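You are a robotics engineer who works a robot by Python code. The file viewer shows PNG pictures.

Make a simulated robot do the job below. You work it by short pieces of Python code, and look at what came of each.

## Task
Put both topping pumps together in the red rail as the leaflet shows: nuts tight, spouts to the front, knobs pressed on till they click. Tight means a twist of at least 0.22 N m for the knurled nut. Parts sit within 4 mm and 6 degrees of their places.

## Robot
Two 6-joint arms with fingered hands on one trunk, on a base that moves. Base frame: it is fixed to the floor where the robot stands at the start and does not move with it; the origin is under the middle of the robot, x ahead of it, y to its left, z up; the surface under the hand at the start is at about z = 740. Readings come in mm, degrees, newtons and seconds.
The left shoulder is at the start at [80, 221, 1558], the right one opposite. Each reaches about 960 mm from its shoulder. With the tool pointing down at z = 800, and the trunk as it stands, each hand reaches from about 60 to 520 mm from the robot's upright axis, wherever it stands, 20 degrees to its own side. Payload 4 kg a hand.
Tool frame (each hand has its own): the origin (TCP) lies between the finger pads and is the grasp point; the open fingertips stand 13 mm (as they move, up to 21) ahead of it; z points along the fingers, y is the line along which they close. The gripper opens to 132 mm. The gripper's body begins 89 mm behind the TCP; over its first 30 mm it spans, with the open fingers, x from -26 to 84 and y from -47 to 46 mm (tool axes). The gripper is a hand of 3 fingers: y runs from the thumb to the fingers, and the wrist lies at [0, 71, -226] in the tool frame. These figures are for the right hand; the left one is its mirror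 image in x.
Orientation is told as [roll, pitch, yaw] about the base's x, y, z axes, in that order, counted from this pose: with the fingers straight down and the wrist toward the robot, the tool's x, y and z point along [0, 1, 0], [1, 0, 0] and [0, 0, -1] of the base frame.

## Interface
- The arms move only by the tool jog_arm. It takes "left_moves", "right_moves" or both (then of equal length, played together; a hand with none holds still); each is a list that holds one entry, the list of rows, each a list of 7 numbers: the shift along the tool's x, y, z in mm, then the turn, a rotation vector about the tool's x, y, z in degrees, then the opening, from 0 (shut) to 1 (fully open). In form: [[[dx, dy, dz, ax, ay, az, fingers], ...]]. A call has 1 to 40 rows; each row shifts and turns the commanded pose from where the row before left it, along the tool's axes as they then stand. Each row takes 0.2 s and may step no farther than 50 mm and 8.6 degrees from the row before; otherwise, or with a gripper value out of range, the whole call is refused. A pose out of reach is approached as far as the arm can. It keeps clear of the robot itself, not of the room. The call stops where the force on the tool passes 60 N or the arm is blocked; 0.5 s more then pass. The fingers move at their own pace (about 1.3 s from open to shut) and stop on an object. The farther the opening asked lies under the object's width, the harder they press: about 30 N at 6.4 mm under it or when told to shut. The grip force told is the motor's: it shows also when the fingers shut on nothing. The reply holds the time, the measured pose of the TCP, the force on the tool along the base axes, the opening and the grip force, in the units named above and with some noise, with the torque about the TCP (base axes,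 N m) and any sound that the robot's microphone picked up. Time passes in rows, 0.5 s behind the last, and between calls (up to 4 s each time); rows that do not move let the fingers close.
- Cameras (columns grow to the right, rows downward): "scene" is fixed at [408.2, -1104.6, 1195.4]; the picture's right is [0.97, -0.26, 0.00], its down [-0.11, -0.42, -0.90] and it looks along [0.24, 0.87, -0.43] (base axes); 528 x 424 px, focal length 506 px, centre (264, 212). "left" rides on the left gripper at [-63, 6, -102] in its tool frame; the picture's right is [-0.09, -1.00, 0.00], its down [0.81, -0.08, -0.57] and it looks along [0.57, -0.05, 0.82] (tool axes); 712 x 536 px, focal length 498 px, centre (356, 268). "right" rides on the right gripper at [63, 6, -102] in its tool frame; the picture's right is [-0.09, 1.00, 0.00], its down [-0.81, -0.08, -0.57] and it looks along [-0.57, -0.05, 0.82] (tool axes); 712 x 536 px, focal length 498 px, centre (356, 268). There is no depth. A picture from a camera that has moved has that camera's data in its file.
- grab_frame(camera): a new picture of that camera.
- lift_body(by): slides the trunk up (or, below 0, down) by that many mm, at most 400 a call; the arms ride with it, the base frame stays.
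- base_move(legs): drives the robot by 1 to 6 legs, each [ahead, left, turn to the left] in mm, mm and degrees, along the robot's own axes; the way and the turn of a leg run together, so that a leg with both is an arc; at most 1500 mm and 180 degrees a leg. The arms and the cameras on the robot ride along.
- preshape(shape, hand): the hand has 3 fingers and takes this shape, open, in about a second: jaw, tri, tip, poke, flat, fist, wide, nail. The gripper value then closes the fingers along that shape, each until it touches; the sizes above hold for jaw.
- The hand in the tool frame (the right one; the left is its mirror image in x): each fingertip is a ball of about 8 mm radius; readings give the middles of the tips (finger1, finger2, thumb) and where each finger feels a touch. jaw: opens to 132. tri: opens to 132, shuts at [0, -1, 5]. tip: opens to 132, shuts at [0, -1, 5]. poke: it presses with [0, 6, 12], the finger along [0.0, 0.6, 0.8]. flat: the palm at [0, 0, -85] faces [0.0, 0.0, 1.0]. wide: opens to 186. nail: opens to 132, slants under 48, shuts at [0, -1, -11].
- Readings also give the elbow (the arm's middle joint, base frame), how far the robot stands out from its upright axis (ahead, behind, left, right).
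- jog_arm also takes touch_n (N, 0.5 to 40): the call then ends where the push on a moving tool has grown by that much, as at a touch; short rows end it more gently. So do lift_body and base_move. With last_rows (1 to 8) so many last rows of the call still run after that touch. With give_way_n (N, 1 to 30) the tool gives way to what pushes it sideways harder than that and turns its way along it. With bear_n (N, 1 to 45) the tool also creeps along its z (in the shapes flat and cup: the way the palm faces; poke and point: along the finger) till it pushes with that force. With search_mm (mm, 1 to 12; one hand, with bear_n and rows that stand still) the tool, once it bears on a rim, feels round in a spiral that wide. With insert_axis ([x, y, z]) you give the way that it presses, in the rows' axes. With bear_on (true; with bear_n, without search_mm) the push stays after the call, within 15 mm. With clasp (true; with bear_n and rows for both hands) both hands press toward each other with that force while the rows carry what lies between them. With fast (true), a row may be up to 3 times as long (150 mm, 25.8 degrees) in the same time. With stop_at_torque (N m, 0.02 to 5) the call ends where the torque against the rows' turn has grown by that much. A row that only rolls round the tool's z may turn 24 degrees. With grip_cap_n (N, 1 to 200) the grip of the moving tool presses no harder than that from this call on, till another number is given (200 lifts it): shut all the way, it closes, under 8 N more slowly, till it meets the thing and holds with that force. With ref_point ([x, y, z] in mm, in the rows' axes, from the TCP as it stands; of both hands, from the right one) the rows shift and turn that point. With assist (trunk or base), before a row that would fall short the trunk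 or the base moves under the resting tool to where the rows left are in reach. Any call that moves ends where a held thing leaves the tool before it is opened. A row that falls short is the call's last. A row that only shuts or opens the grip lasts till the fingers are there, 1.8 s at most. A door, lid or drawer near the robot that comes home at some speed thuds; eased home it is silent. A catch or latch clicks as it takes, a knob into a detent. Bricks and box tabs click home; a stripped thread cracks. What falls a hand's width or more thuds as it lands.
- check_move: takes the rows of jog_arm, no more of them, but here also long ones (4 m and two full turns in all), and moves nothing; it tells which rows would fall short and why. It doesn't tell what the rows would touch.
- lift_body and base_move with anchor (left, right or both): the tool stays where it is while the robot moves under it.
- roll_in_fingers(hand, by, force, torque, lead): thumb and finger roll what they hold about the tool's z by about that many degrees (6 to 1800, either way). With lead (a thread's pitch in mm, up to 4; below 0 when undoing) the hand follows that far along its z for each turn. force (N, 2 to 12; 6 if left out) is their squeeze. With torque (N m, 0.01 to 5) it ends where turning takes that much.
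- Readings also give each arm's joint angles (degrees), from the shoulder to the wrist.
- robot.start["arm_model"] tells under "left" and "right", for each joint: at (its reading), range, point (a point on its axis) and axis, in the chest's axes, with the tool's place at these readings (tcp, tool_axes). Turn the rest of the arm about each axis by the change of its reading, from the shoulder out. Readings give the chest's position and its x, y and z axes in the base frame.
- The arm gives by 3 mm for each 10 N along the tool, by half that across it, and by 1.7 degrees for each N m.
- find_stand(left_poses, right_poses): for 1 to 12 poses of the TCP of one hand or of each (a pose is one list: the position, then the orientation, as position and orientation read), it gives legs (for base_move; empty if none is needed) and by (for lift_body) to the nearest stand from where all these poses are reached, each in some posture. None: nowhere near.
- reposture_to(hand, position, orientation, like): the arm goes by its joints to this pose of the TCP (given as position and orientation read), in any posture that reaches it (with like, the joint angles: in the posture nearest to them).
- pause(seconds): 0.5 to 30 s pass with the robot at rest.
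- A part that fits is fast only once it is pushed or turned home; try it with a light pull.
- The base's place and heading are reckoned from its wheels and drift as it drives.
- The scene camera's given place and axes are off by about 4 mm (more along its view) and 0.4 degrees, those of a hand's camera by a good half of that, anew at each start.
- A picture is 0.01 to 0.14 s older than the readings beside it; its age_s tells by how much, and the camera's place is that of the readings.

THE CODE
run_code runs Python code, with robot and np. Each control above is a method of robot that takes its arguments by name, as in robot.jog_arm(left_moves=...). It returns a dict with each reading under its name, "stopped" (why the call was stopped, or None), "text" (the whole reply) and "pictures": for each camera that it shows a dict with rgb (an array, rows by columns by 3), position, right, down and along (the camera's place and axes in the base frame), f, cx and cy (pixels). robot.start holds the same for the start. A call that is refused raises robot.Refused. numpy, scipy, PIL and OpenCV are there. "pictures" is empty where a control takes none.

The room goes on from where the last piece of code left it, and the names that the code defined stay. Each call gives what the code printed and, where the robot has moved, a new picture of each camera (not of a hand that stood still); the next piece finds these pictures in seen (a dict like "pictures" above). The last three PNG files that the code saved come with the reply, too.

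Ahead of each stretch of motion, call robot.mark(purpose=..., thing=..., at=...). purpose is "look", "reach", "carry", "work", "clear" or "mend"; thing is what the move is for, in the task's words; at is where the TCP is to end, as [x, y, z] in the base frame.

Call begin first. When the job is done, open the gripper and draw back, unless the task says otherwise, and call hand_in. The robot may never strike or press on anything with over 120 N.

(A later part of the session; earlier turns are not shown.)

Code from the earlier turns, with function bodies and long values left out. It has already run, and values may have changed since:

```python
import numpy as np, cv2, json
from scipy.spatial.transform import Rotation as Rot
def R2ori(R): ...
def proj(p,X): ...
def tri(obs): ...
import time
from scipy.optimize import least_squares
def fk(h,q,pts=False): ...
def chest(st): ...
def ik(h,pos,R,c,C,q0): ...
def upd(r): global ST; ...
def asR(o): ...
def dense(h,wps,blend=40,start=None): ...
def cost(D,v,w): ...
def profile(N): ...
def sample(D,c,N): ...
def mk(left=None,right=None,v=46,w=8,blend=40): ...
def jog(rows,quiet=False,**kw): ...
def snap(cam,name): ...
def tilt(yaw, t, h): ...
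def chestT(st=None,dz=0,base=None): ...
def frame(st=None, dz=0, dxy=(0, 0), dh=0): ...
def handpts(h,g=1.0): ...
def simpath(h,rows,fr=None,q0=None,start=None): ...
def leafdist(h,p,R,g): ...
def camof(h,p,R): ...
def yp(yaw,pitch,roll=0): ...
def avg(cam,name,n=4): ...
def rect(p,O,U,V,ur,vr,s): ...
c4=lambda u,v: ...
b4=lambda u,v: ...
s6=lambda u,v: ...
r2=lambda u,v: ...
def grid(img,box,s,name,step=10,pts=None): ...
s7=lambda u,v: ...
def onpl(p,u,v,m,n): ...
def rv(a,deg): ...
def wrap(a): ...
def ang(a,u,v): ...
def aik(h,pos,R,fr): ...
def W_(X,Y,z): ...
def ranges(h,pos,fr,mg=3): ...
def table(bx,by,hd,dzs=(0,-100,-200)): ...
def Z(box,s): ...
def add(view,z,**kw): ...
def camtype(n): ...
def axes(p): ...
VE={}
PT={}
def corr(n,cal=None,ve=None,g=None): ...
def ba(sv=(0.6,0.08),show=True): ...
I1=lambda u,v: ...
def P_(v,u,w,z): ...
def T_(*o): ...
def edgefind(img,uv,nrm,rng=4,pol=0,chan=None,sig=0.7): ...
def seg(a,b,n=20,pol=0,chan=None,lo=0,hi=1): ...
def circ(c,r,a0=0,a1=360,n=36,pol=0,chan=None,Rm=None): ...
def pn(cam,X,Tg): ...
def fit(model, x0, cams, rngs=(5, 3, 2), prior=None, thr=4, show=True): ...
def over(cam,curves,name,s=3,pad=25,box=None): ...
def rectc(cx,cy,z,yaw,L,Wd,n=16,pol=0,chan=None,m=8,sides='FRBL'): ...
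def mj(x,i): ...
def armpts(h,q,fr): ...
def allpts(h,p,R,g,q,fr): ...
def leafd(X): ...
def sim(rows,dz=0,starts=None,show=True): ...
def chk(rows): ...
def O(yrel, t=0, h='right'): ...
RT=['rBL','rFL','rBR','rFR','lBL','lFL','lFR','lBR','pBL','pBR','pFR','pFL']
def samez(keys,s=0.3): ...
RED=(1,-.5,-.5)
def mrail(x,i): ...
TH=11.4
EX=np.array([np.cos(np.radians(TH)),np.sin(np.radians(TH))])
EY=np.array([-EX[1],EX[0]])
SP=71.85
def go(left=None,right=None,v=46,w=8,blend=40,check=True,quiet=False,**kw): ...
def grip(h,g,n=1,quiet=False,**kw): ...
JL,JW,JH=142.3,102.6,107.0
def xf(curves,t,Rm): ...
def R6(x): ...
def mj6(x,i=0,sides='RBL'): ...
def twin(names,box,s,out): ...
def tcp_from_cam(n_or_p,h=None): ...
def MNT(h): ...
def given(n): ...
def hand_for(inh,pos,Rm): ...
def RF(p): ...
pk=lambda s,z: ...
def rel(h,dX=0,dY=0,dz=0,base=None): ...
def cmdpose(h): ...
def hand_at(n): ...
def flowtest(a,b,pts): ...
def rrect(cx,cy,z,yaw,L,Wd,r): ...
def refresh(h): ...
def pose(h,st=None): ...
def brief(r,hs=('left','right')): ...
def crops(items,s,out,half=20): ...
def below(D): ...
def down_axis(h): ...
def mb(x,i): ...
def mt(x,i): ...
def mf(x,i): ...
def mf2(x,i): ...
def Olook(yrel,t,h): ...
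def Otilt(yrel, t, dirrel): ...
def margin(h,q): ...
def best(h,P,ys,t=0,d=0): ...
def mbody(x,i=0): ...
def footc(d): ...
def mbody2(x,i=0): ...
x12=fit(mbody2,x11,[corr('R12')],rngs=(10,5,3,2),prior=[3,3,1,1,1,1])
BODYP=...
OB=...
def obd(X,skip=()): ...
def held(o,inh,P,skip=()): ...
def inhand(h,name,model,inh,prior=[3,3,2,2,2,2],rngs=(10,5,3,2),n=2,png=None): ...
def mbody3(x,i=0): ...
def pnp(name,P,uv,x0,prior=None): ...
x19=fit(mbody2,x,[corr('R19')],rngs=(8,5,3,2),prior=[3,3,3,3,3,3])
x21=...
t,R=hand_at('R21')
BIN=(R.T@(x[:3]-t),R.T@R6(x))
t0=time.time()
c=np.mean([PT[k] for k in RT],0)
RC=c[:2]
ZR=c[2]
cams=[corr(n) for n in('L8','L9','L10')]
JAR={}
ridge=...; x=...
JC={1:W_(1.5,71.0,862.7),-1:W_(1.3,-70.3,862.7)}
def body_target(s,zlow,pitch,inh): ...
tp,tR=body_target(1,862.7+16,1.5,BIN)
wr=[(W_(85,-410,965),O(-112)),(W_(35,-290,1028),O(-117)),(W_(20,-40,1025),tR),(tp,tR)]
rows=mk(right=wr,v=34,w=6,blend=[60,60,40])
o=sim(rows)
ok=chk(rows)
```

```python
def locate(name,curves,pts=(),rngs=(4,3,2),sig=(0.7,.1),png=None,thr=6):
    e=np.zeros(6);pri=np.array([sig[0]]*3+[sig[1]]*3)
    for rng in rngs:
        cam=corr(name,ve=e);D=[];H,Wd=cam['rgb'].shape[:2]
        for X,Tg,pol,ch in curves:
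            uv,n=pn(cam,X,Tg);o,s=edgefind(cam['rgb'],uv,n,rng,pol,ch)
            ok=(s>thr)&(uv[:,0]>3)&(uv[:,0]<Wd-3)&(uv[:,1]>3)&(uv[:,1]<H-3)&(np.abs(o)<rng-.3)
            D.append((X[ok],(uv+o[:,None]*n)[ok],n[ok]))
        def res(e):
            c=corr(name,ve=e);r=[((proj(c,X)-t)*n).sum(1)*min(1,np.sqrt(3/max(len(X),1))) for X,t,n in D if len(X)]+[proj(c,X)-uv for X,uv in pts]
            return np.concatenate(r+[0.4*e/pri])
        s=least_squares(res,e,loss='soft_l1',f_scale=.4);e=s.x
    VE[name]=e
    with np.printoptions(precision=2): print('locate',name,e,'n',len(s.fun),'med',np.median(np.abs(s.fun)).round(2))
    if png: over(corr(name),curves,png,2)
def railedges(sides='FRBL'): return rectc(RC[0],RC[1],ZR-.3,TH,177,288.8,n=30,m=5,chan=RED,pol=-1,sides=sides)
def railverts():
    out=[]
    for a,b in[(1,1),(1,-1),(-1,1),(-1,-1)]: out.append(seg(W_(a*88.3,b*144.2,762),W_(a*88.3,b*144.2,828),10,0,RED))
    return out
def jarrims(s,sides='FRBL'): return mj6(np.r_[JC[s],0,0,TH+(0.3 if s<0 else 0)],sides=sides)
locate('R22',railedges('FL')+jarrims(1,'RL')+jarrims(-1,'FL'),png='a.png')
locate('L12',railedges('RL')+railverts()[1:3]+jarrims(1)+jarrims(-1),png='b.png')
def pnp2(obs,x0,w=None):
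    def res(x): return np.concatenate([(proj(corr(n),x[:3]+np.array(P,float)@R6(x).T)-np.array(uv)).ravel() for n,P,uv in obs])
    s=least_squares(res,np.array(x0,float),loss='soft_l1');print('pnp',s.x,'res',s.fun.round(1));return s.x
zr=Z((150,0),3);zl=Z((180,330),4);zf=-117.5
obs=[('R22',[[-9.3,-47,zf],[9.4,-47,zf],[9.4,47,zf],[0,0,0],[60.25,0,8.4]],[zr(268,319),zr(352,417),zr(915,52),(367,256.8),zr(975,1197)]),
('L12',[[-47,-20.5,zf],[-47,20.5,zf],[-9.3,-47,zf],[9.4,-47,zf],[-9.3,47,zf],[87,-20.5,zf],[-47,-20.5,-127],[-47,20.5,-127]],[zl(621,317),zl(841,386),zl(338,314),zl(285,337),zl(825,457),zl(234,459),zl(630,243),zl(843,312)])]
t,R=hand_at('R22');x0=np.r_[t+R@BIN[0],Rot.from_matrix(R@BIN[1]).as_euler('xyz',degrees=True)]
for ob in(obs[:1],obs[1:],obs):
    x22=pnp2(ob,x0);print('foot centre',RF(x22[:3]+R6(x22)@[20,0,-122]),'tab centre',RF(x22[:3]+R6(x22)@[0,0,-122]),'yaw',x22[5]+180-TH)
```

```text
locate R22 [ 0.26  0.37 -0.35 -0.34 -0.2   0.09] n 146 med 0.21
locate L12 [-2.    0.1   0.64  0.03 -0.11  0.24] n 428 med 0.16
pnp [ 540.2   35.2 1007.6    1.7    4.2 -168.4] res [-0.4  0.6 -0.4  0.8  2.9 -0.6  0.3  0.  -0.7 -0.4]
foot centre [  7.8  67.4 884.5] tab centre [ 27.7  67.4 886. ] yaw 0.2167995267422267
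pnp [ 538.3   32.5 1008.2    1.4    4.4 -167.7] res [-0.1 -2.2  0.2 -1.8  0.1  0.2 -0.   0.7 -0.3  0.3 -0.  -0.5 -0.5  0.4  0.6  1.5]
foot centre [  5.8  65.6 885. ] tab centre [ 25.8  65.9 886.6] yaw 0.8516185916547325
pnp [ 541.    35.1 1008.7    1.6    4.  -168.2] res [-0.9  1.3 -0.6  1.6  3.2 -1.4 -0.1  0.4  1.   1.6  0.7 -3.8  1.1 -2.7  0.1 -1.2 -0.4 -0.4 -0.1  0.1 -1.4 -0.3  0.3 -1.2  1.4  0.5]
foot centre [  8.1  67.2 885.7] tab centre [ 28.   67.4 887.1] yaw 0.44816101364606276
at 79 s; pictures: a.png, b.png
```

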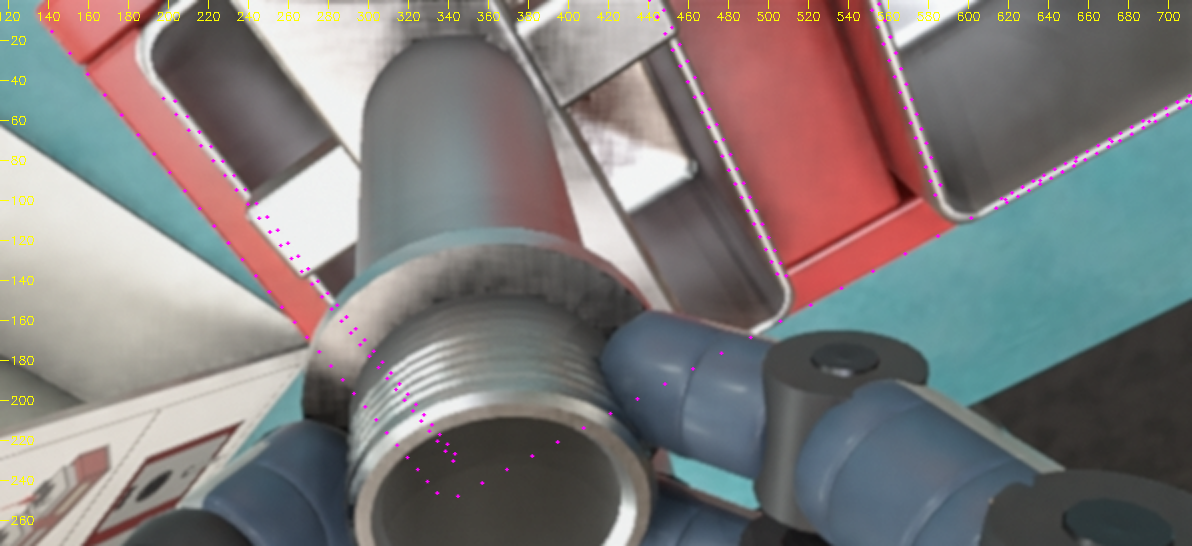

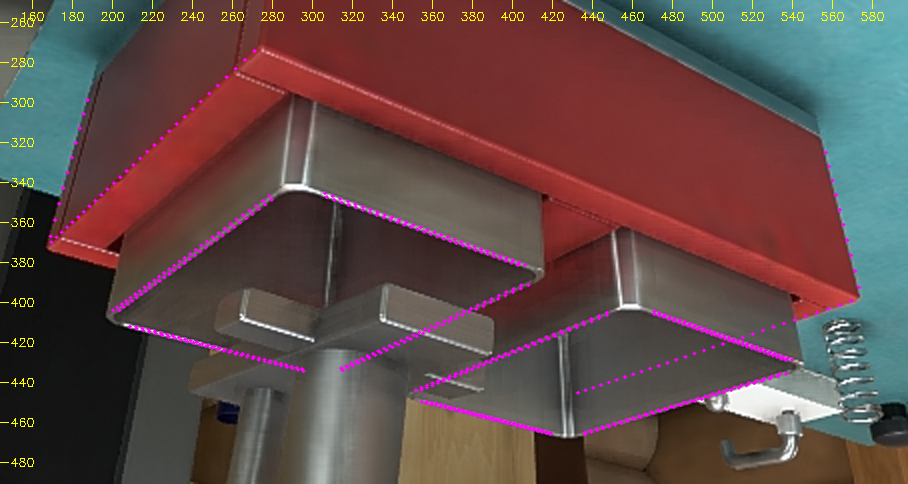

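```python
BODYP[:,2][BODYP[:,2]==-127]=-129.5
a=rel('right',-5.8,4.0,0)
r=go(right=[(a+[0,0,-3],None),(a+[0,0,-108],None),(rel('right',8.5,-3.3,-120,a),None),(rel('right',8.5,-3.3,-128,a),None)],v=5,blend=0,touch_n=3.5)
print(r['right_fingertips'])
```

```text
t 84.9 stopped: stopped in row 29 (right hand): the force on the tool changed by as much as was asked; the commanded pose now lies on the row's line, as far along as the tool got
  right [542.8  38.5 881. ] rail [ 21.9  73.7 881. ] [  -4.4   -2.4 -105.6] F [-0.5, 0.3, -2.9] T [0.01, -0.01, -0.03] w 29.6 gf 14.8 q [-39, 2, 95, 22, -66, 149]
  > right_touch: [[8.5, 16.8, 5.4], [-9.1, 16.3, 4.3], [0.2, -16.5, 4.7]]
[[12.1, 22.5, 5.2], [-11.6, 21.4, 4.0], [-0.4, -23.3, 4.1]]
at 85 s; pictures: scene, right
```

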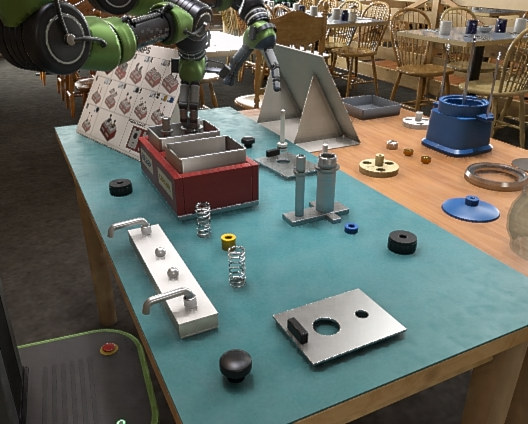

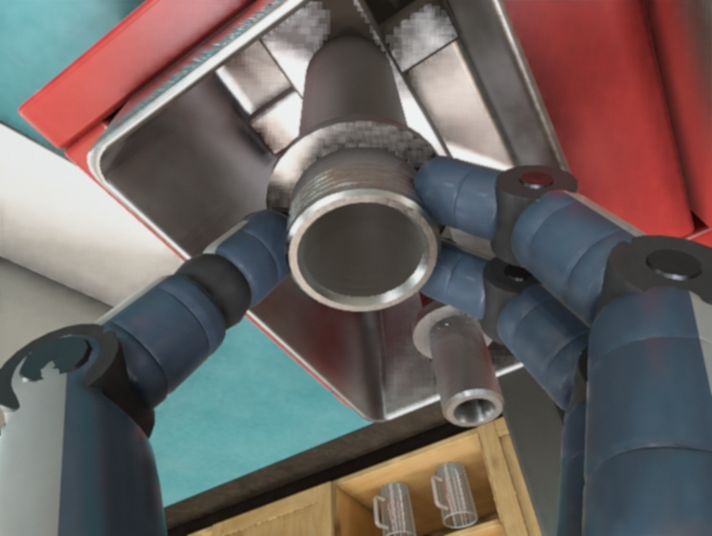

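```python
robot.mark(purpose='clear',thing='pump body',at=list(rel('right',0,0,50)))
r=grip('right',0.45,quiet=True)
c2=PT['cyl2'].copy()
wr=[(rel('right',0,0,55),None),(W_(110,-140,945),O(-122)),(np.r_[c2[:2],910],O(-127),0.5)]
rows=mk(right=wr,blend=[30,80]);o=sim(rows);ok=chk(rows);print([obd(x[3][:18],('jarL',)) for x in o['right']])
if ok:
    robot.mark(purpose='reach',thing='second pump body',at=[c2[0],c2[1],861])
    r=jog(rows)
    R23=avg('right','R23',2);L13=avg('left','L13',3)
    x23=fit(mbody2,[c2[0],c2[1],867,0,0,TH+180],[corr('R23')],rngs=(10,6,3,2),prior=[3,3,1,.1,.1,2]);t,R=hand_at('R23');print(R.T@(x23[:3]-t))
    over(corr('R23'),mbody2(x23),'a.png',2.5)
```

```text
right margin [22, 21, 25, 31, 34, 33, 32, 32, 33, 34, 35] jump 7 leaflet 91 end q [  5.  15.  84.  36. -80. 116.]
arm-arm 119
11 rows: every row is in reach
right fingertips at the last pose, as now bent (base frame): [[763.0, -275.0, 905.0], [742.0, -264.0, 904.0], [785.0, -202.0, 905.0]]
[('rail', 53), ('jarR', 69), ('jarR', 61), ('jarR', 62), ('jarR', 64), ('jarR', 65), ('body2', 62), ('body2', 43), ('body2', 32), ('body2', 24), ('body2', 21)]
t 89.6 stopped: None
  right [ 768.9 -236.6  911.5] rail [ 189.2 -240.6  911.5] [  -0.1   -0.1 -115.6] F [0.0, 0.2, 0.2] T [0.0, 0.01, 0.05] w 65.1 gf 0.2 q [5, 15, 84, 36, -80, 116]
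fit [ 769.57 -233.97  868.32   -0.34    0.59  191.06] n 144 med 0.28
[-0.5 -2.7 43.1]
at 90 s; pictures: scene, right, a.png
```

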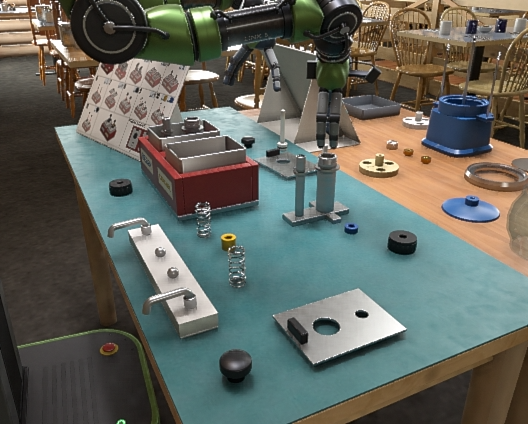

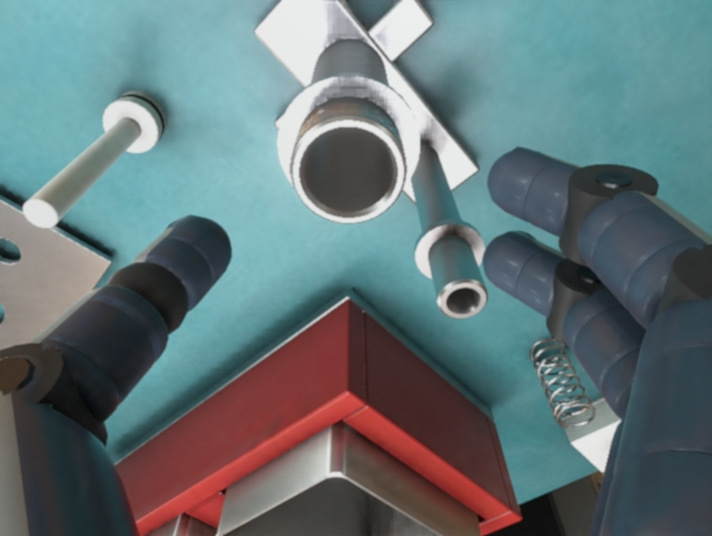

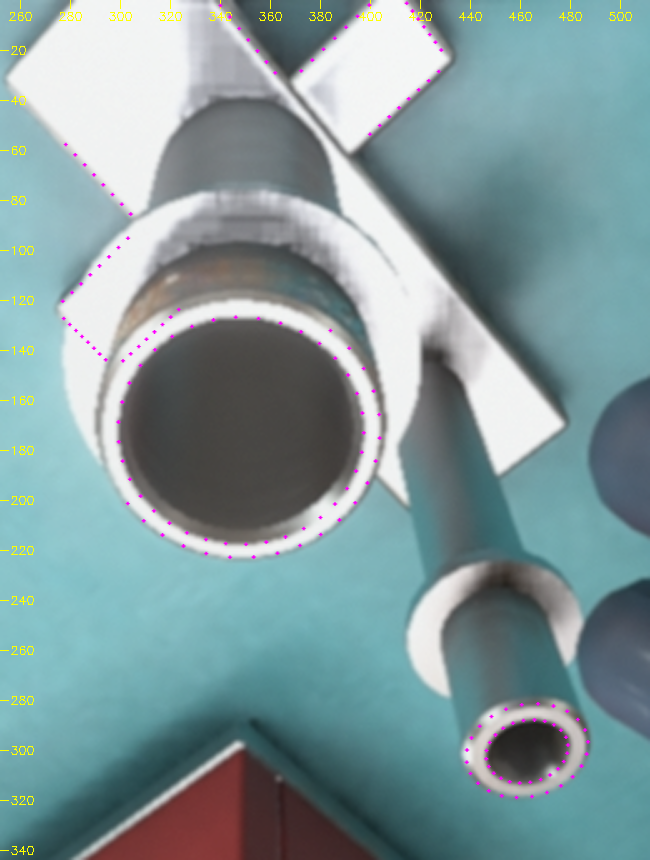

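```python
def show_pred(n,keys,out,s=8):
    crops([(n,*proj(corr(n),PT[k])) for k in keys],s,out);print([(k,np.round(proj(corr(n),PT[k])).astype(int).tolist()) for k in keys])
items=[('R23',k) for k in('f2a','t2a','rBR','rFR','plRtop','lidLc','tub2')]+[('R21',k) for k in('blue','yel','f2c','spr1','lid3','lid2')]+[('R22','rBL'),('R9','plRtop'),('R9','lidLc')]
items=[(n,k) for n,k in items if 0<proj(corr(n),PT[k])[0]<712 and 0<proj(corr(n),PT[k])[1]<536]
crops([(n,*proj(corr(n),PT[k])) for n,k in items],8,'a.png');print([(n,k,np.round(proj(corr(n),PT[k])).astype(int).tolist()) for n,k in items])
```

```text
[('R23', 'f2a', [482, 165]), ('R23', 't2a', [438, 20]), ('R23', 'rBR', [350, 386]), ('R23', 'rFR', [525, 515]), ('R23', 'plRtop', [45, 210]), ('R23', 'lidLc', [114, 259]), ('R23', 'tub2', [469, 294]), ('R21', 'blue', [40, 92]), ('R21', 'yel', [163, 433]), ('R21', 'spr1', [316, 478]), ('R21', 'lid3', [624, 150]), ('R21', 'lid2', [623, 351]), ('R22', 'rBL', [134, 7]), ('R9', 'lidLc', [413, 369])]
at 90 s; pictures: a.png
```

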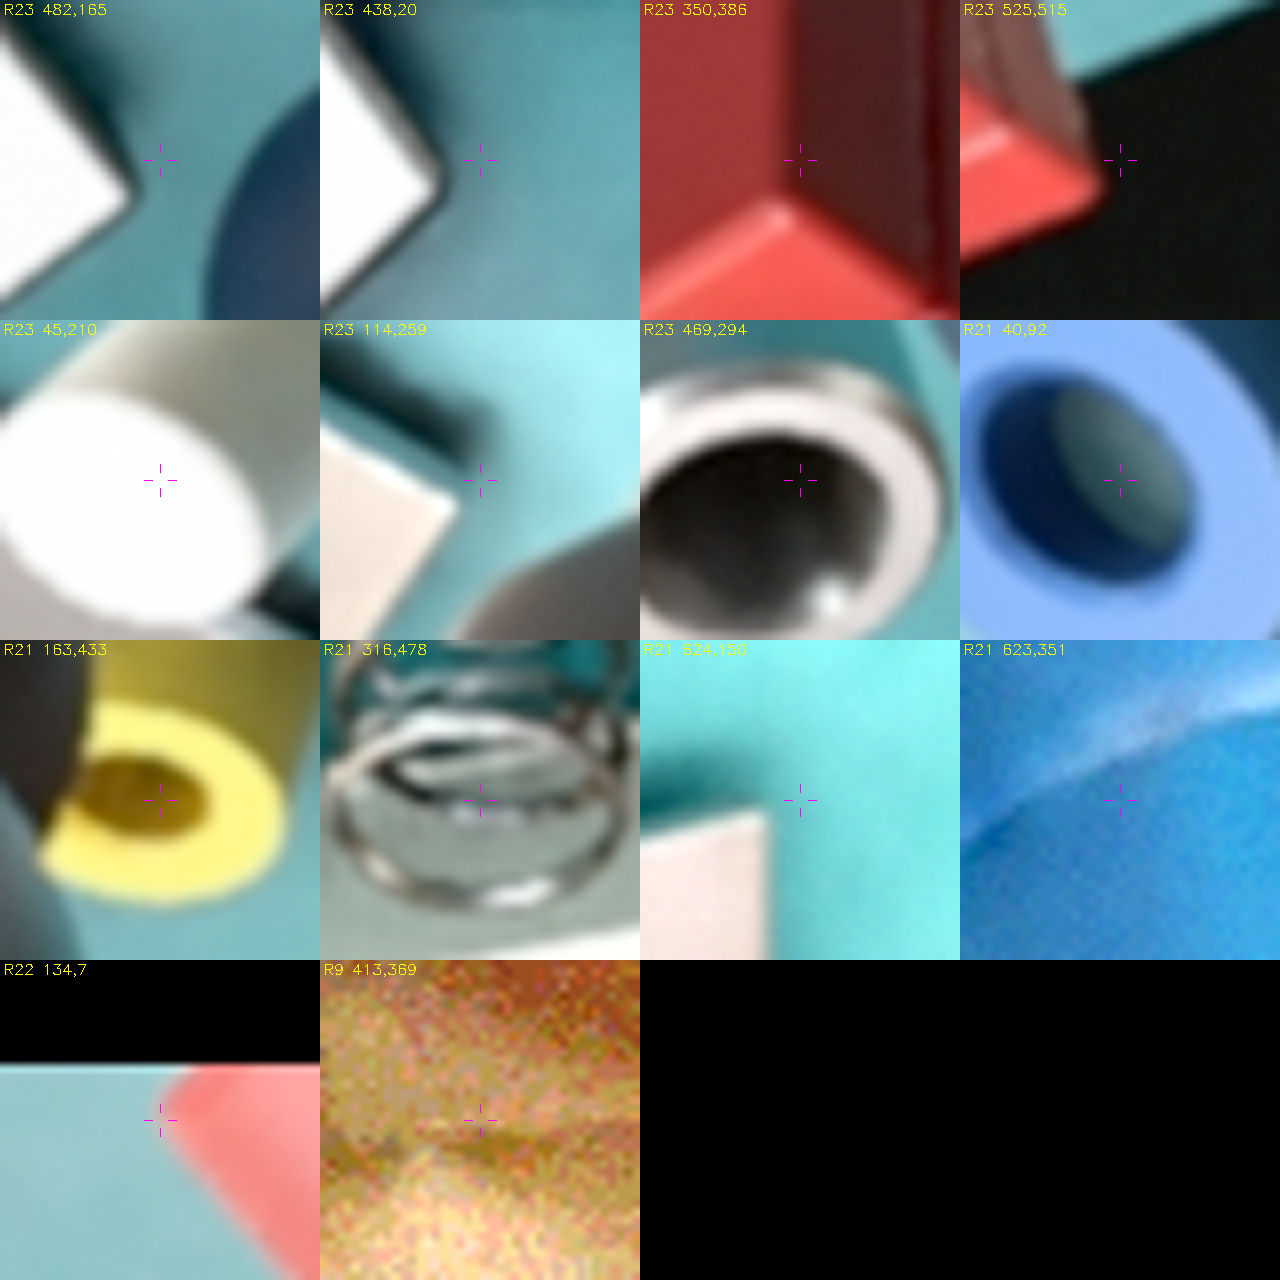

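```python
add('R23',I1,f2a=(479.5,169.8),t2a=(433.6,23.3),rBR=(347.8,390.6),rFR=(523.1,518.8),plRtop=(41.3,213.5),lidLc=(111.5,262.1),tub2=(462.8,300.5),cyl2=(348.6,173))
add('R21',I1,blue=(35.8,92.3),yel=(160.5,432.6),spr1=(315.8,479.3),lid3=(620,151.3));add('R22',I1,rBL=(133.6,6))
VE.clear();N_=ba((0.6,.1))
c=np.mean([PT[k] for k in RT],0);print('rail',c);RC=c[:2];ZR=c[2]
print([RF(PT[k]) for k in RT[:4]],[(k,RF(PT[k])) for k in('cyl2','tub2','f2a','tcorner','plRtop','plLtop','yel','blue','spr1','nutR')])
JC={1:W_(1.5,71.0,ZR+30),-1:W_(1.3,-70.3,ZR+30)}
x23=fit(mbody2,x23,[corr('R23')],rngs=(6,3,2),prior=[3,3,1,.1,.1,2]);t,R=hand_at('R23');print(R.T@(x23[:3]-t),t)
for n in('R12','R19'):
    x=fit(mbody2,x12 if n=='R12' else x19,[corr(n)],rngs=(6,3,2));t,R=hand_at(n);print(R.T@(x[:3]-t))
```

```text
cost 67.1 {'scene': array([ 0.95, -1.3 ,  0.81, -0.26, -0.14,  0.  ]), 'left': array([-1.54,  0.37, -1.71, -0.02, -0.25,  0.03]), 'right': array([-0.73, -2.05, -2.54, -0.19,  0.22,  0.04]), 'drift': array([-0.47,  2.56,  0.12])}
L1 8 rms 0.1 worst nut8 [-0.23  0.22] [ 0.08 -0.03 -0.15 -0.    0.02 -0.01]
L10 5 rms 0.25 worst rBR [-0.02  0.54] [ 0.08  0.66 -0.04  0.03 -0.02 -0.03]
L2 4 rms 0.17 worst nut8 [ 0.33 -0.17] [-0.41  0.13  0.22 -0.01 -0.04  0.1 ]
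L3 14 rms 0.15 worst rFR [0.01 0.45] [-0.06  0.41 -0.02  0.03  0.01 -0.04]
L4 3 rms 0.21 worst lidLa [-0.07 -0.45] [-0.12  0.2  -0.08  0.02  0.01 -0.02]
L8 6 rms 0.19 worst f2b [-0.15 -0.38] [ 0.24 -0.19  0.26  0.   -0.    0.  ]
L9 5 rms 0.13 worst lidLc [-0.12  0.21] [-0.3  -0.69 -0.26 -0.03 -0.01 -0.01]
R0 1 rms 0.04 worst lid2 [ 0.02 -0.06] [ 0.08  0.21 -0.02  0.03 -0.01  0.02]
R1 26 rms 0.29 worst tab1 [-0.07 -0.94] [-0.17 -0.14  0.79  0.07  0.06  0.  ]
R10 7 rms 0.2 worst cylR [ 0.   -0.48] [-0.36  0.19 -0.23  0.04 -0.07  0.01]
R2 16 rms 0.25 worst ft3b [-0.67 -0.27] [0.24 0.02 0.44 0.02 0.02 0.04]
R21 4 rms 0.33 worst spr1 [-0.83 -0.02] [-0.06  0.11 -0.09 -0.05  0.   -0.03]
R22 1 rms 0.04 worst rBL [ 0.03 -0.05] [ 0.12 -0.19 -0.08 -0.03 -0.02 -0.  ]
R23 8 rms 0.14 worst tub2 [ 0.21 -0.29] [ 0.02 -0.31 -0.88  0.01 -0.07  0.04]
R3 9 rms 0.22 worst ft3b [0.28 0.35] [-0.07  0.04 -0.3  -0.02  0.   -0.03]
R6 2 rms 0.1 worst f2a [0.02 0.18] [ 0.44 -0.12  0.11 -0.05 -0.08  0.02]
R7 2 rms 0.06 worst lBLf [0.01 0.09] [ 0.07 -0.09  0.1   0.   -0.01 -0.05]
R8 3 rms 0.04 worst plRtop [-0.    0.08] [ 0.16 -0.23  0.21 -0.04 -0.05 -0.03]
S1 42 rms 0.37 worst ft1 [-0.2 -1. ] 
rail [535.3 -37.6 833.5]
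[array([ 88.3, 144.3, 833.5]), array([-88.6, 144.6, 833.6]), array([  88.1, -144.2,  833.3]), array([ -89.1, -144.6,  833.3])] [('cyl2', array([ 190.7, -239.5,  865.5])), ('tub2', array([ 130.6, -239.6,  875.3])), ('f2a', array([ 104.4, -259.9,  750.3])), ('tcorner', array([ 362.7, -668.5,  741.4])), ('plRtop', array([ 250.3, -139.6,  850.4])), ('plLtop', array([305.9, 157.9, 850.8])), ('yel', array([ -37.9, -278.9,  760.4])), ('blue', array([ 197.1, -325. ,  750.5])), ('spr1', array([ -68.2, -389.8,  801.2])), ('nutR', array([ 240.9, -418.4,  763.4]))]
fit [ 769.87 -234.85  867.69   -0.3     0.57  191.12] n 144 med 0.25
[ 0.2 -2.1 43.8] [ 768.9 -236.6  911.5]
fit [ 814.18 -553.24  868.05   -0.17    0.11   13.95] n 158 med 0.34
[ 1.2  2.9 -5.2]
fit [ 828.5  -527.08  885.28    0.25    8.17   36.86] n 136 med 0.21
[-0.3  3.2 -6.3]
at 90 s; pictures: none, as the robot has not moved
```

```python
def rows_tool(h,d,g=None,v=20):
    p,R=pose(h);return mk(**{h:[(p+R@np.array(d,float),None,g)]},v=v)
t,R=hand_at('R23');d=R.T@(x23[:3]-t)-[0.8,1.8,-5.7]
r=jog(rows_tool('right',d))
R24=avg('right','R24',2);x24=fit(mbody2,x23,[corr('R24')],rngs=(10,6,3,2),prior=[3,3,1,.1,.1,2]);t,R=hand_at('R24');d=R.T@(x24[:3]-t);print(d)
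e=d-[0.8,1.8,-5.7]
if np.abs(e).max()>1.3: r=jog({'right':[[float(e[0]),float(e[1]),float(e[2]),0,0,0,0.4]]})
r=grip('right',0.1,n=5,grip_cap_n=18)
t,R=pose('right');BIN=(R.T@(x24[:3]-t),R.T@R6(x24))
robot.mark(purpose='carry',thing='second pump body',at=list(W_(21,-70,881)))
r=go(right=[(rel('right',0,0,22),None)],v=10);print(r['right_fingertips'])
R25=avg('right','R25',2);grid(R25['rgb'],(200,0,600,440),3,'a.png',20)
```

```text
t 90.9 stopped: None
  right [ 770.3 -231.   860.2] rail [ 192.1 -236.   860.2] [  -0.1   -0.2 -115.6] F [0.6, -0.6, 1.3] T [0.0, 0.02, -0.01] w 65.1 gf 0.1 q [4, 15, 75, 37, -73, 111]
fit [ 770.3  -234.33  867.18   -0.26    0.43  191.04] n 148 med 0.4
[ 1.5  3.  -7. ]
t 92.9 stopped: None
  right [ 769.7 -232.   859.6] rail [ 191.4 -236.9  859.6] [  -0.2   -0.6 -115.5] F [-0.7, -0.7, 1.3] T [-0.22, 0.08, 0.01] w 31.1 gf 17.8 q [4, 16, 75, 36, -73, 112]
  > right_touch: [[7.6, 25.2, 14.4], [-7.2, 23.1, 13.4], [0.7, -16.4, 3.9]]
  tips [[11.7, 26.2, 5.6], [-11.9, 23.8, 4.7], [-0.1, -21.5, 3.0]]
t 94.0 stopped: None
  right [ 771.  -232.9  882.3] rail [ 192.4 -238.   882.3] [  -0.1   -0.1 -115.6] F [0.2, 0.6, -3.9] T [0.01, -0.08, 0.01] w 29.7 gf 18.1 q [5, 15, 80, 36, -76, 114]
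  > right_touch: [[9.3, 19.9, 6.0], [-9.0, 16.9, 4.8], [1.3, -15.7, 4.3]]
[[11.4, 24.4, 5.2], [-11.7, 22.6, 4.9], [0.2, -20.8, 3.3]]
at 94 s; pictures: scene, right, a.png
```

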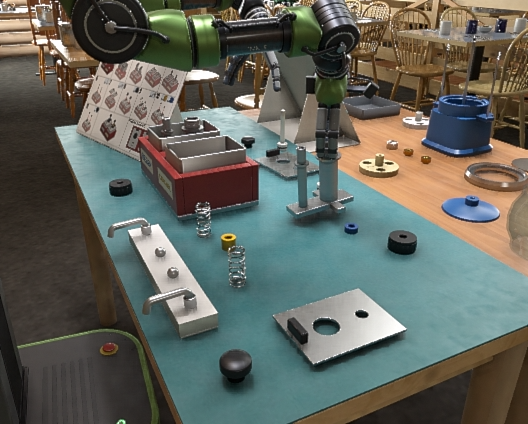

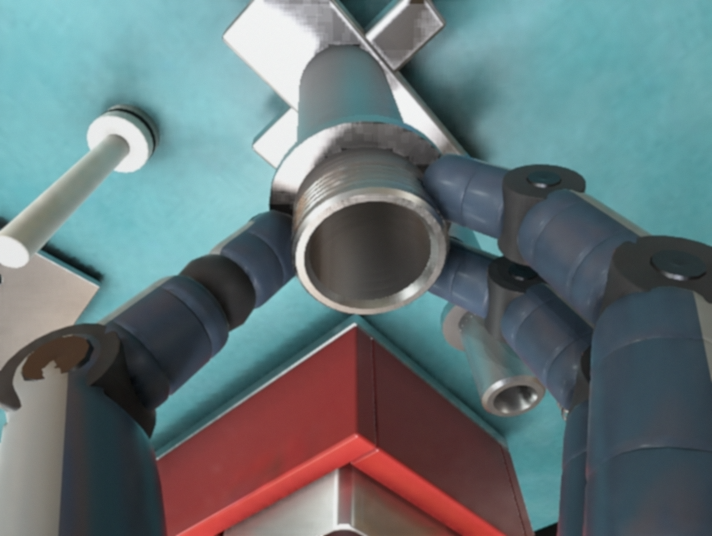

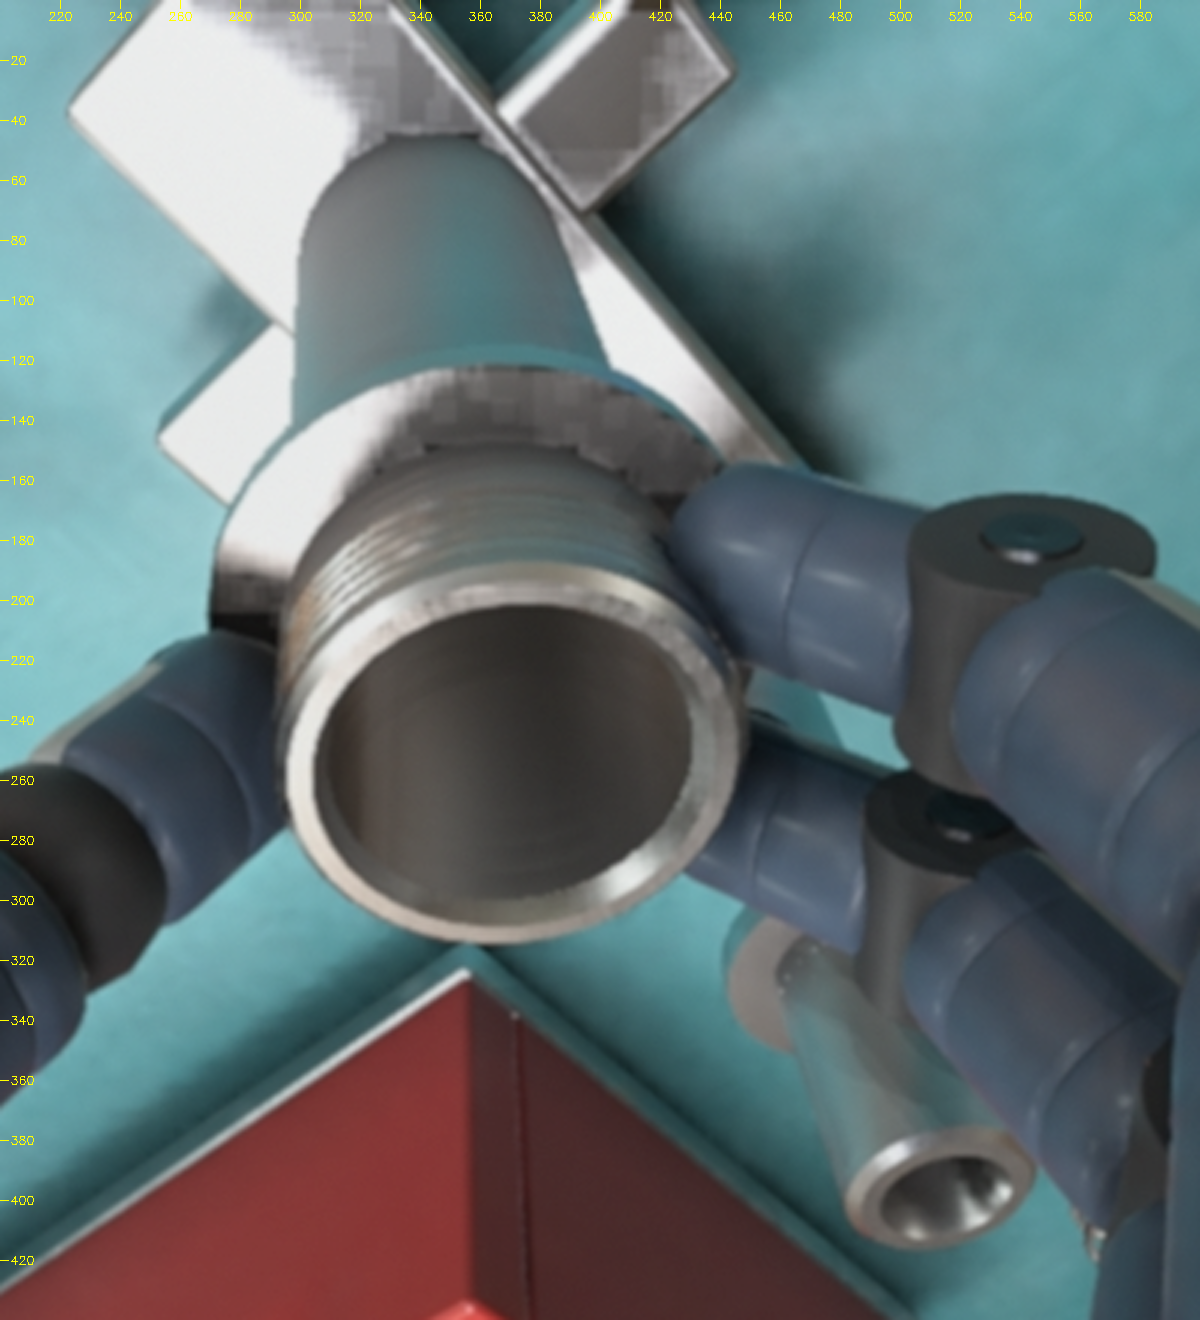

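```python
zr=Z((200,0),3)
x=pnp2([('R25',[[-47,-20.5,zf],[-9.3,-47,zf],[9.4,47,zf],[0,0,0],[60.25,0,8.4]],[zr(66,112),zr(156,440),zr(738,72),(371,256),zr(941,1197)])],x24+[0,0,22,0,0,0])
t,R=hand_at('R25');BIN=(R.T@(x[:3]-t),R.T@R6(x));print(BIN[0])
tp,tR=body_target(-1,ZR+30+12,2.5,BIN);tp=tp+np.r_[-3.5*EX+1.5*EY,0];print(RF(tp),R2ori(tR))
for k in('body2','foot2'): OB.pop(k)
OB['bodyL']=(-50,47,46,96,897)
wr=[(W_(180,-232,985),None),(W_(100,-160,1022),tR),(W_(25,-80,1018),tR),(tp,tR)]
rows=mk(right=wr,v=30,w=6,blend=[50,50,15]);o=sim(rows);ok=chk(rows);held(o['right'],BIN,BODYP)
if ok:
    r=jog(rows,grip_cap_n=15);print(r['right_fingertips'])
    R26=avg('right','R26',2);L14=avg('left','L14',3)
    grid(R26['rgb'],(130,0,600,440),3,'a.png',20)
    grid(L14['rgb'],(320,380,600,536),5,'b.png',20)
```

```text
pnp [ 771.  -236.7  889.1   -1.2    4.5  191.1] res [-0.  -0.7 -0.7  0.8  1.5  0.5 -0.5  0.5  0.4 -1.4]
[ 1.7  3.5 -6.8]
[  12.9  -65.2 1001.2] [  -1.    -2.3 -115.4]
right margin [37, 34, 30, 27, 24, 22, 20, 20, 20, 21, 22, 21, 21, 21] jump 5 leaflet 258 end q [-23.  -6. 125.  21. -87. 149.]
arm-arm 222
14 rows: every row is in reach
right fingertips at the last pose, as now bent (base frame): [[560.0, -126.0, 996.0], [539.0, -113.0, 996.0], [569.0, -80.0, 996.0]]
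[('table', 26), ('plR', 47), ('plR', 47), ('plR', 50), ('plR', 52), ('rail', 54), ('jarR', 44), ('jarR', 34), ('jarR', 29), ('jarR', 29), ('jarR', 28), ('jarR', 26), ('jarR', 16), ('jarR', 10)]
t 97.3 stopped: None
  right [559.9 -97.9 999.6] rail [ 12.2 -64.  999.6] [  -0.8   -2.2 -115.6] F [-0.2, -1.0, -2.3] T [0.05, -0.03, 0.07] w 29.5 gf 14.8 q [-23, -7, 125, 21, -86, 150]
  > right_touch: [[9.5, 20.1, 5.2], [-9.0, 16.8, 4.8], [0.6, -16.0, 4.1]]
[[11.4, 24.4, 5.2], [-11.7, 22.6, 4.9], [0.2, -22.1, 3.0]]
at 97 s; pictures: scene, right, a.png, b.png
```

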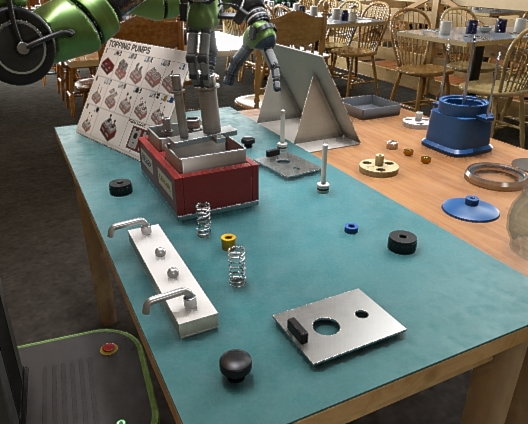

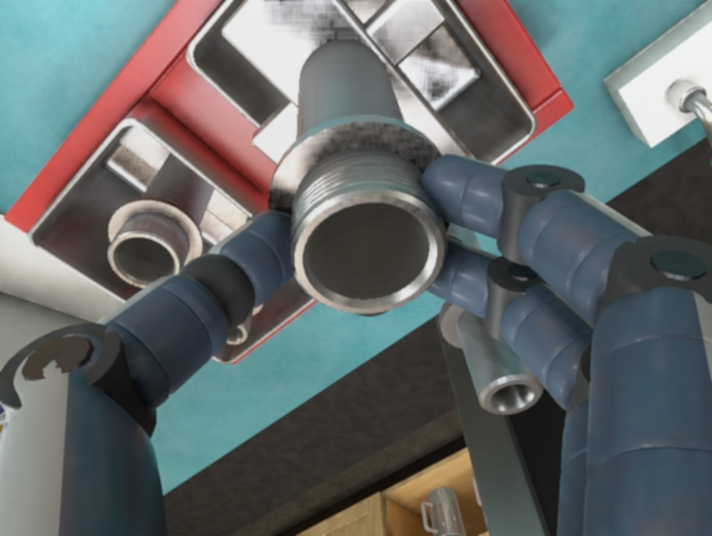

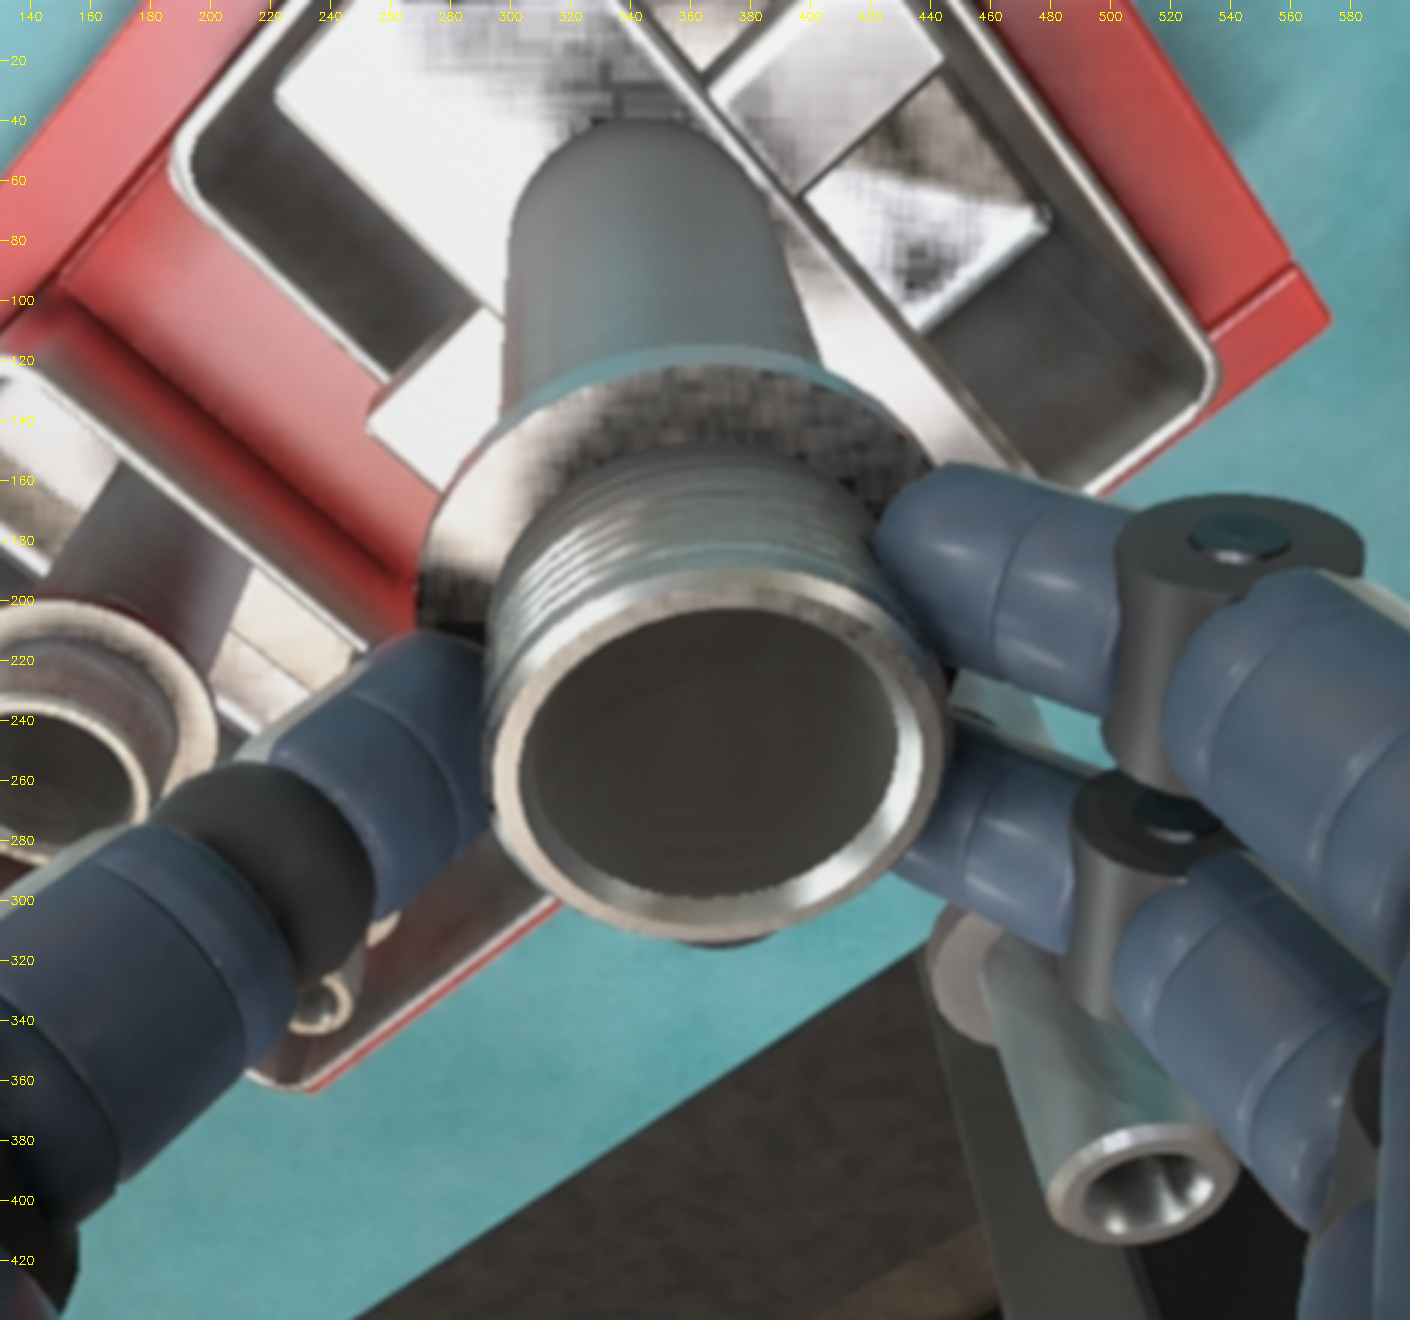

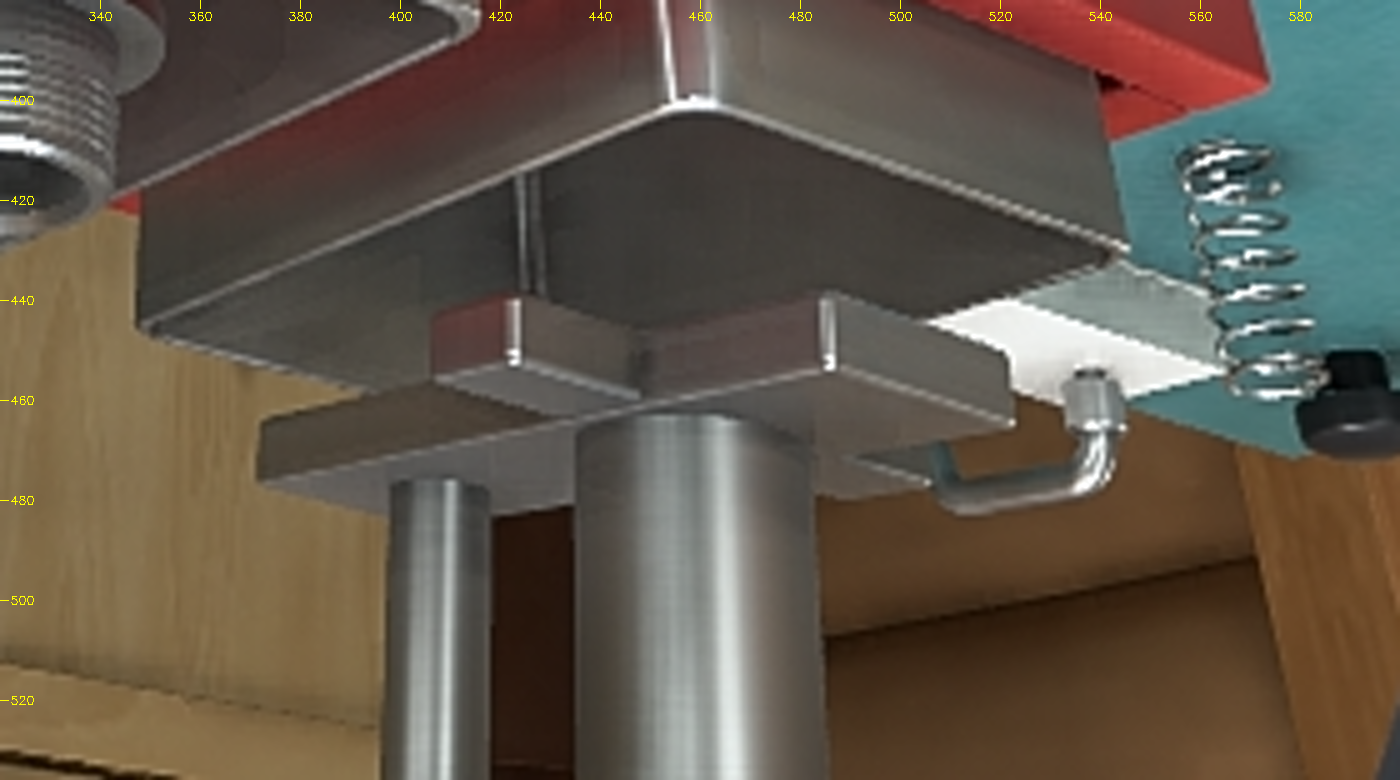

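```python
locate('R26',railedges('RB')+jarrims(-1,'FRBL')+jarrims(1,'BL'),png='a.png')
locate('L14',railedges('RL')+railverts()[1:3]+jarrims(1)+jarrims(-1))
zr=Z((130,0),3);zl=Z((320,380),5)
obs=[('R26',[[-47,-20.5,zf],[-9.3,-47,zf],[9.4,47,zf],[0,0,0],[60.25,0,8.4]],[zr(274,96),zr(366,427),zr(947,62),(369.5,256.5),zr(1142,1190)]),
('L14',[[-47,-20.5,zf],[-47,20.5,zf],[-9.3,-47,zf],[9.4,-47,zf],[-9.3,47,zf],[87,-20.5,zf],[-47,-20.5,-129.5],[87,-20.5,-129.5]],[zl(829,368),zl(1016,426),zl(514,361),zl(431,379),zl(936,485),zl(256,481),zl(827,290),zl(261,421)])]
t,R=hand_at('R26');x0=np.r_[t+R@BIN[0],Rot.from_matrix(R@BIN[1]).as_euler('xyz',degrees=True)]
for ob in(obs[:1],obs[1:],obs):
    x22=pnp2(ob,x0);print('foot centre',RF(x22[:3]+R6(x22)@[20,0,-122]),'top',RF(x22[:3]),'yaw',x22[5]+180-TH,'low',(x22[:3]+BODYP@R6(x22).T)[:,2].min())
```

```text
locate R26 [ 0.38  1.45  0.95 -0.08 -0.04  0.12] n 206 med 0.2
locate L14 [-2.59 -0.32  1.21  0.11 -0.15  0.13] n 448 med 0.14
pnp [ 560.3 -100.  1007.     0.8    3.4 -168.9] res [ 0.1 -0.1 -1.3  0.7  2.3  0.  -0.2  0.3  0.1 -0.8]
foot centre [ -0.7 -67.7 884. ] top [  12.1  -66.  1007. ] yaw -0.3119631702500616 low 872.8107149705173
pnp [ 557.9 -103.1 1007.5    1.     3.9 -168.5] res [ 0.4 -0.5  0.1 -0.1 -0.   0.9 -0.1  1.1 -0.6  1.2  0.3  0.1 -0.3 -1.9  0.1 -1.8]
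foot centre [ -2.6 -71.  884.4] top [   9.2  -68.7 1007.5] yaw 0.13464741829466753 low 872.5698359196977
pnp [ 560.8 -100.2 1007.9    0.9    3.3 -168.7] res [-0.3 -0.9 -1.1  0.5  3.2 -1.5 -0.4  0.5  1.7  0.4  0.6 -2.1  0.4 -1.6 -0.3 -0.1 -0.5  0.4 -0.6  0.3 -0.8  0.5 -0.2 -3.5 -1.  -1.5]
foot centre [ -0.4 -68.3 884.9] top [  12.6  -66.3 1007.9] yaw -0.12316015148155124 low 873.8129141375905
at 97 s; pictures: a.png
```

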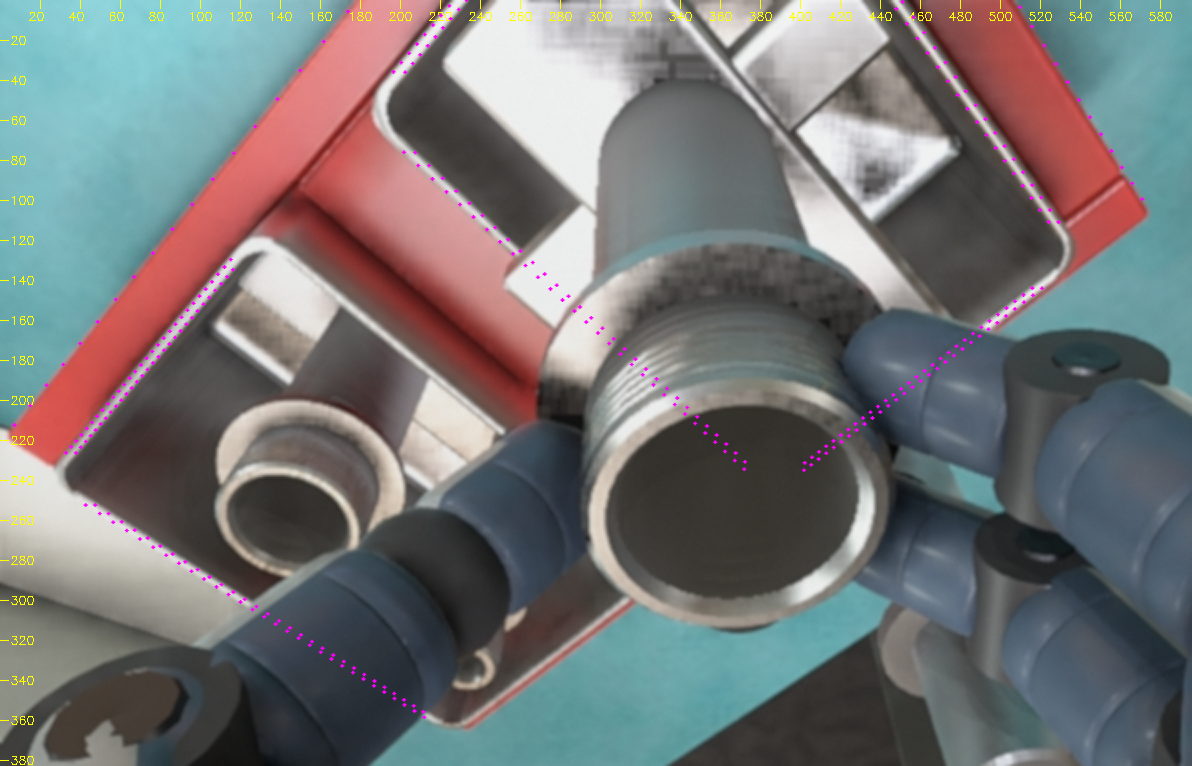

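```python
a=rel('right',1.7,-1.7,0)
r=go(right=[(a+[0,0,-3],None),(a+[0,0,-108],None),(rel('right',7,-2.5,-118,a),None),(rel('right',7,-2.5,-126,a),None)],v=5,blend=0,touch_n=3.5)
print(r['right_fingertips'])
```

```text
t 103.6 stopped: stopped in row 28 (right hand): the force on the tool changed by as much as was asked; the commanded pose now lies on the row's line, as far along as the tool got
  right [ 570.7 -101.5  878.1] rail [ 22.1 -69.6 878.1] [  -1.    -2.2 -115.6] F [-0.7, 0.0, -3.0] T [0.0, 0.02, 0.0] w 29.7 gf 14.9 q [-21, -9, 107, 24, -68, 140]
  > right_touch: [[9.4, 19.2, 5.2], [-8.9, 17.2, 4.6], [1.4, -15.9, 4.1]]
[[11.4, 24.4, 5.2], [-11.7, 22.6, 4.9], [0.2, -22.1, 3.0]]
at 104 s; pictures: scene, right
```

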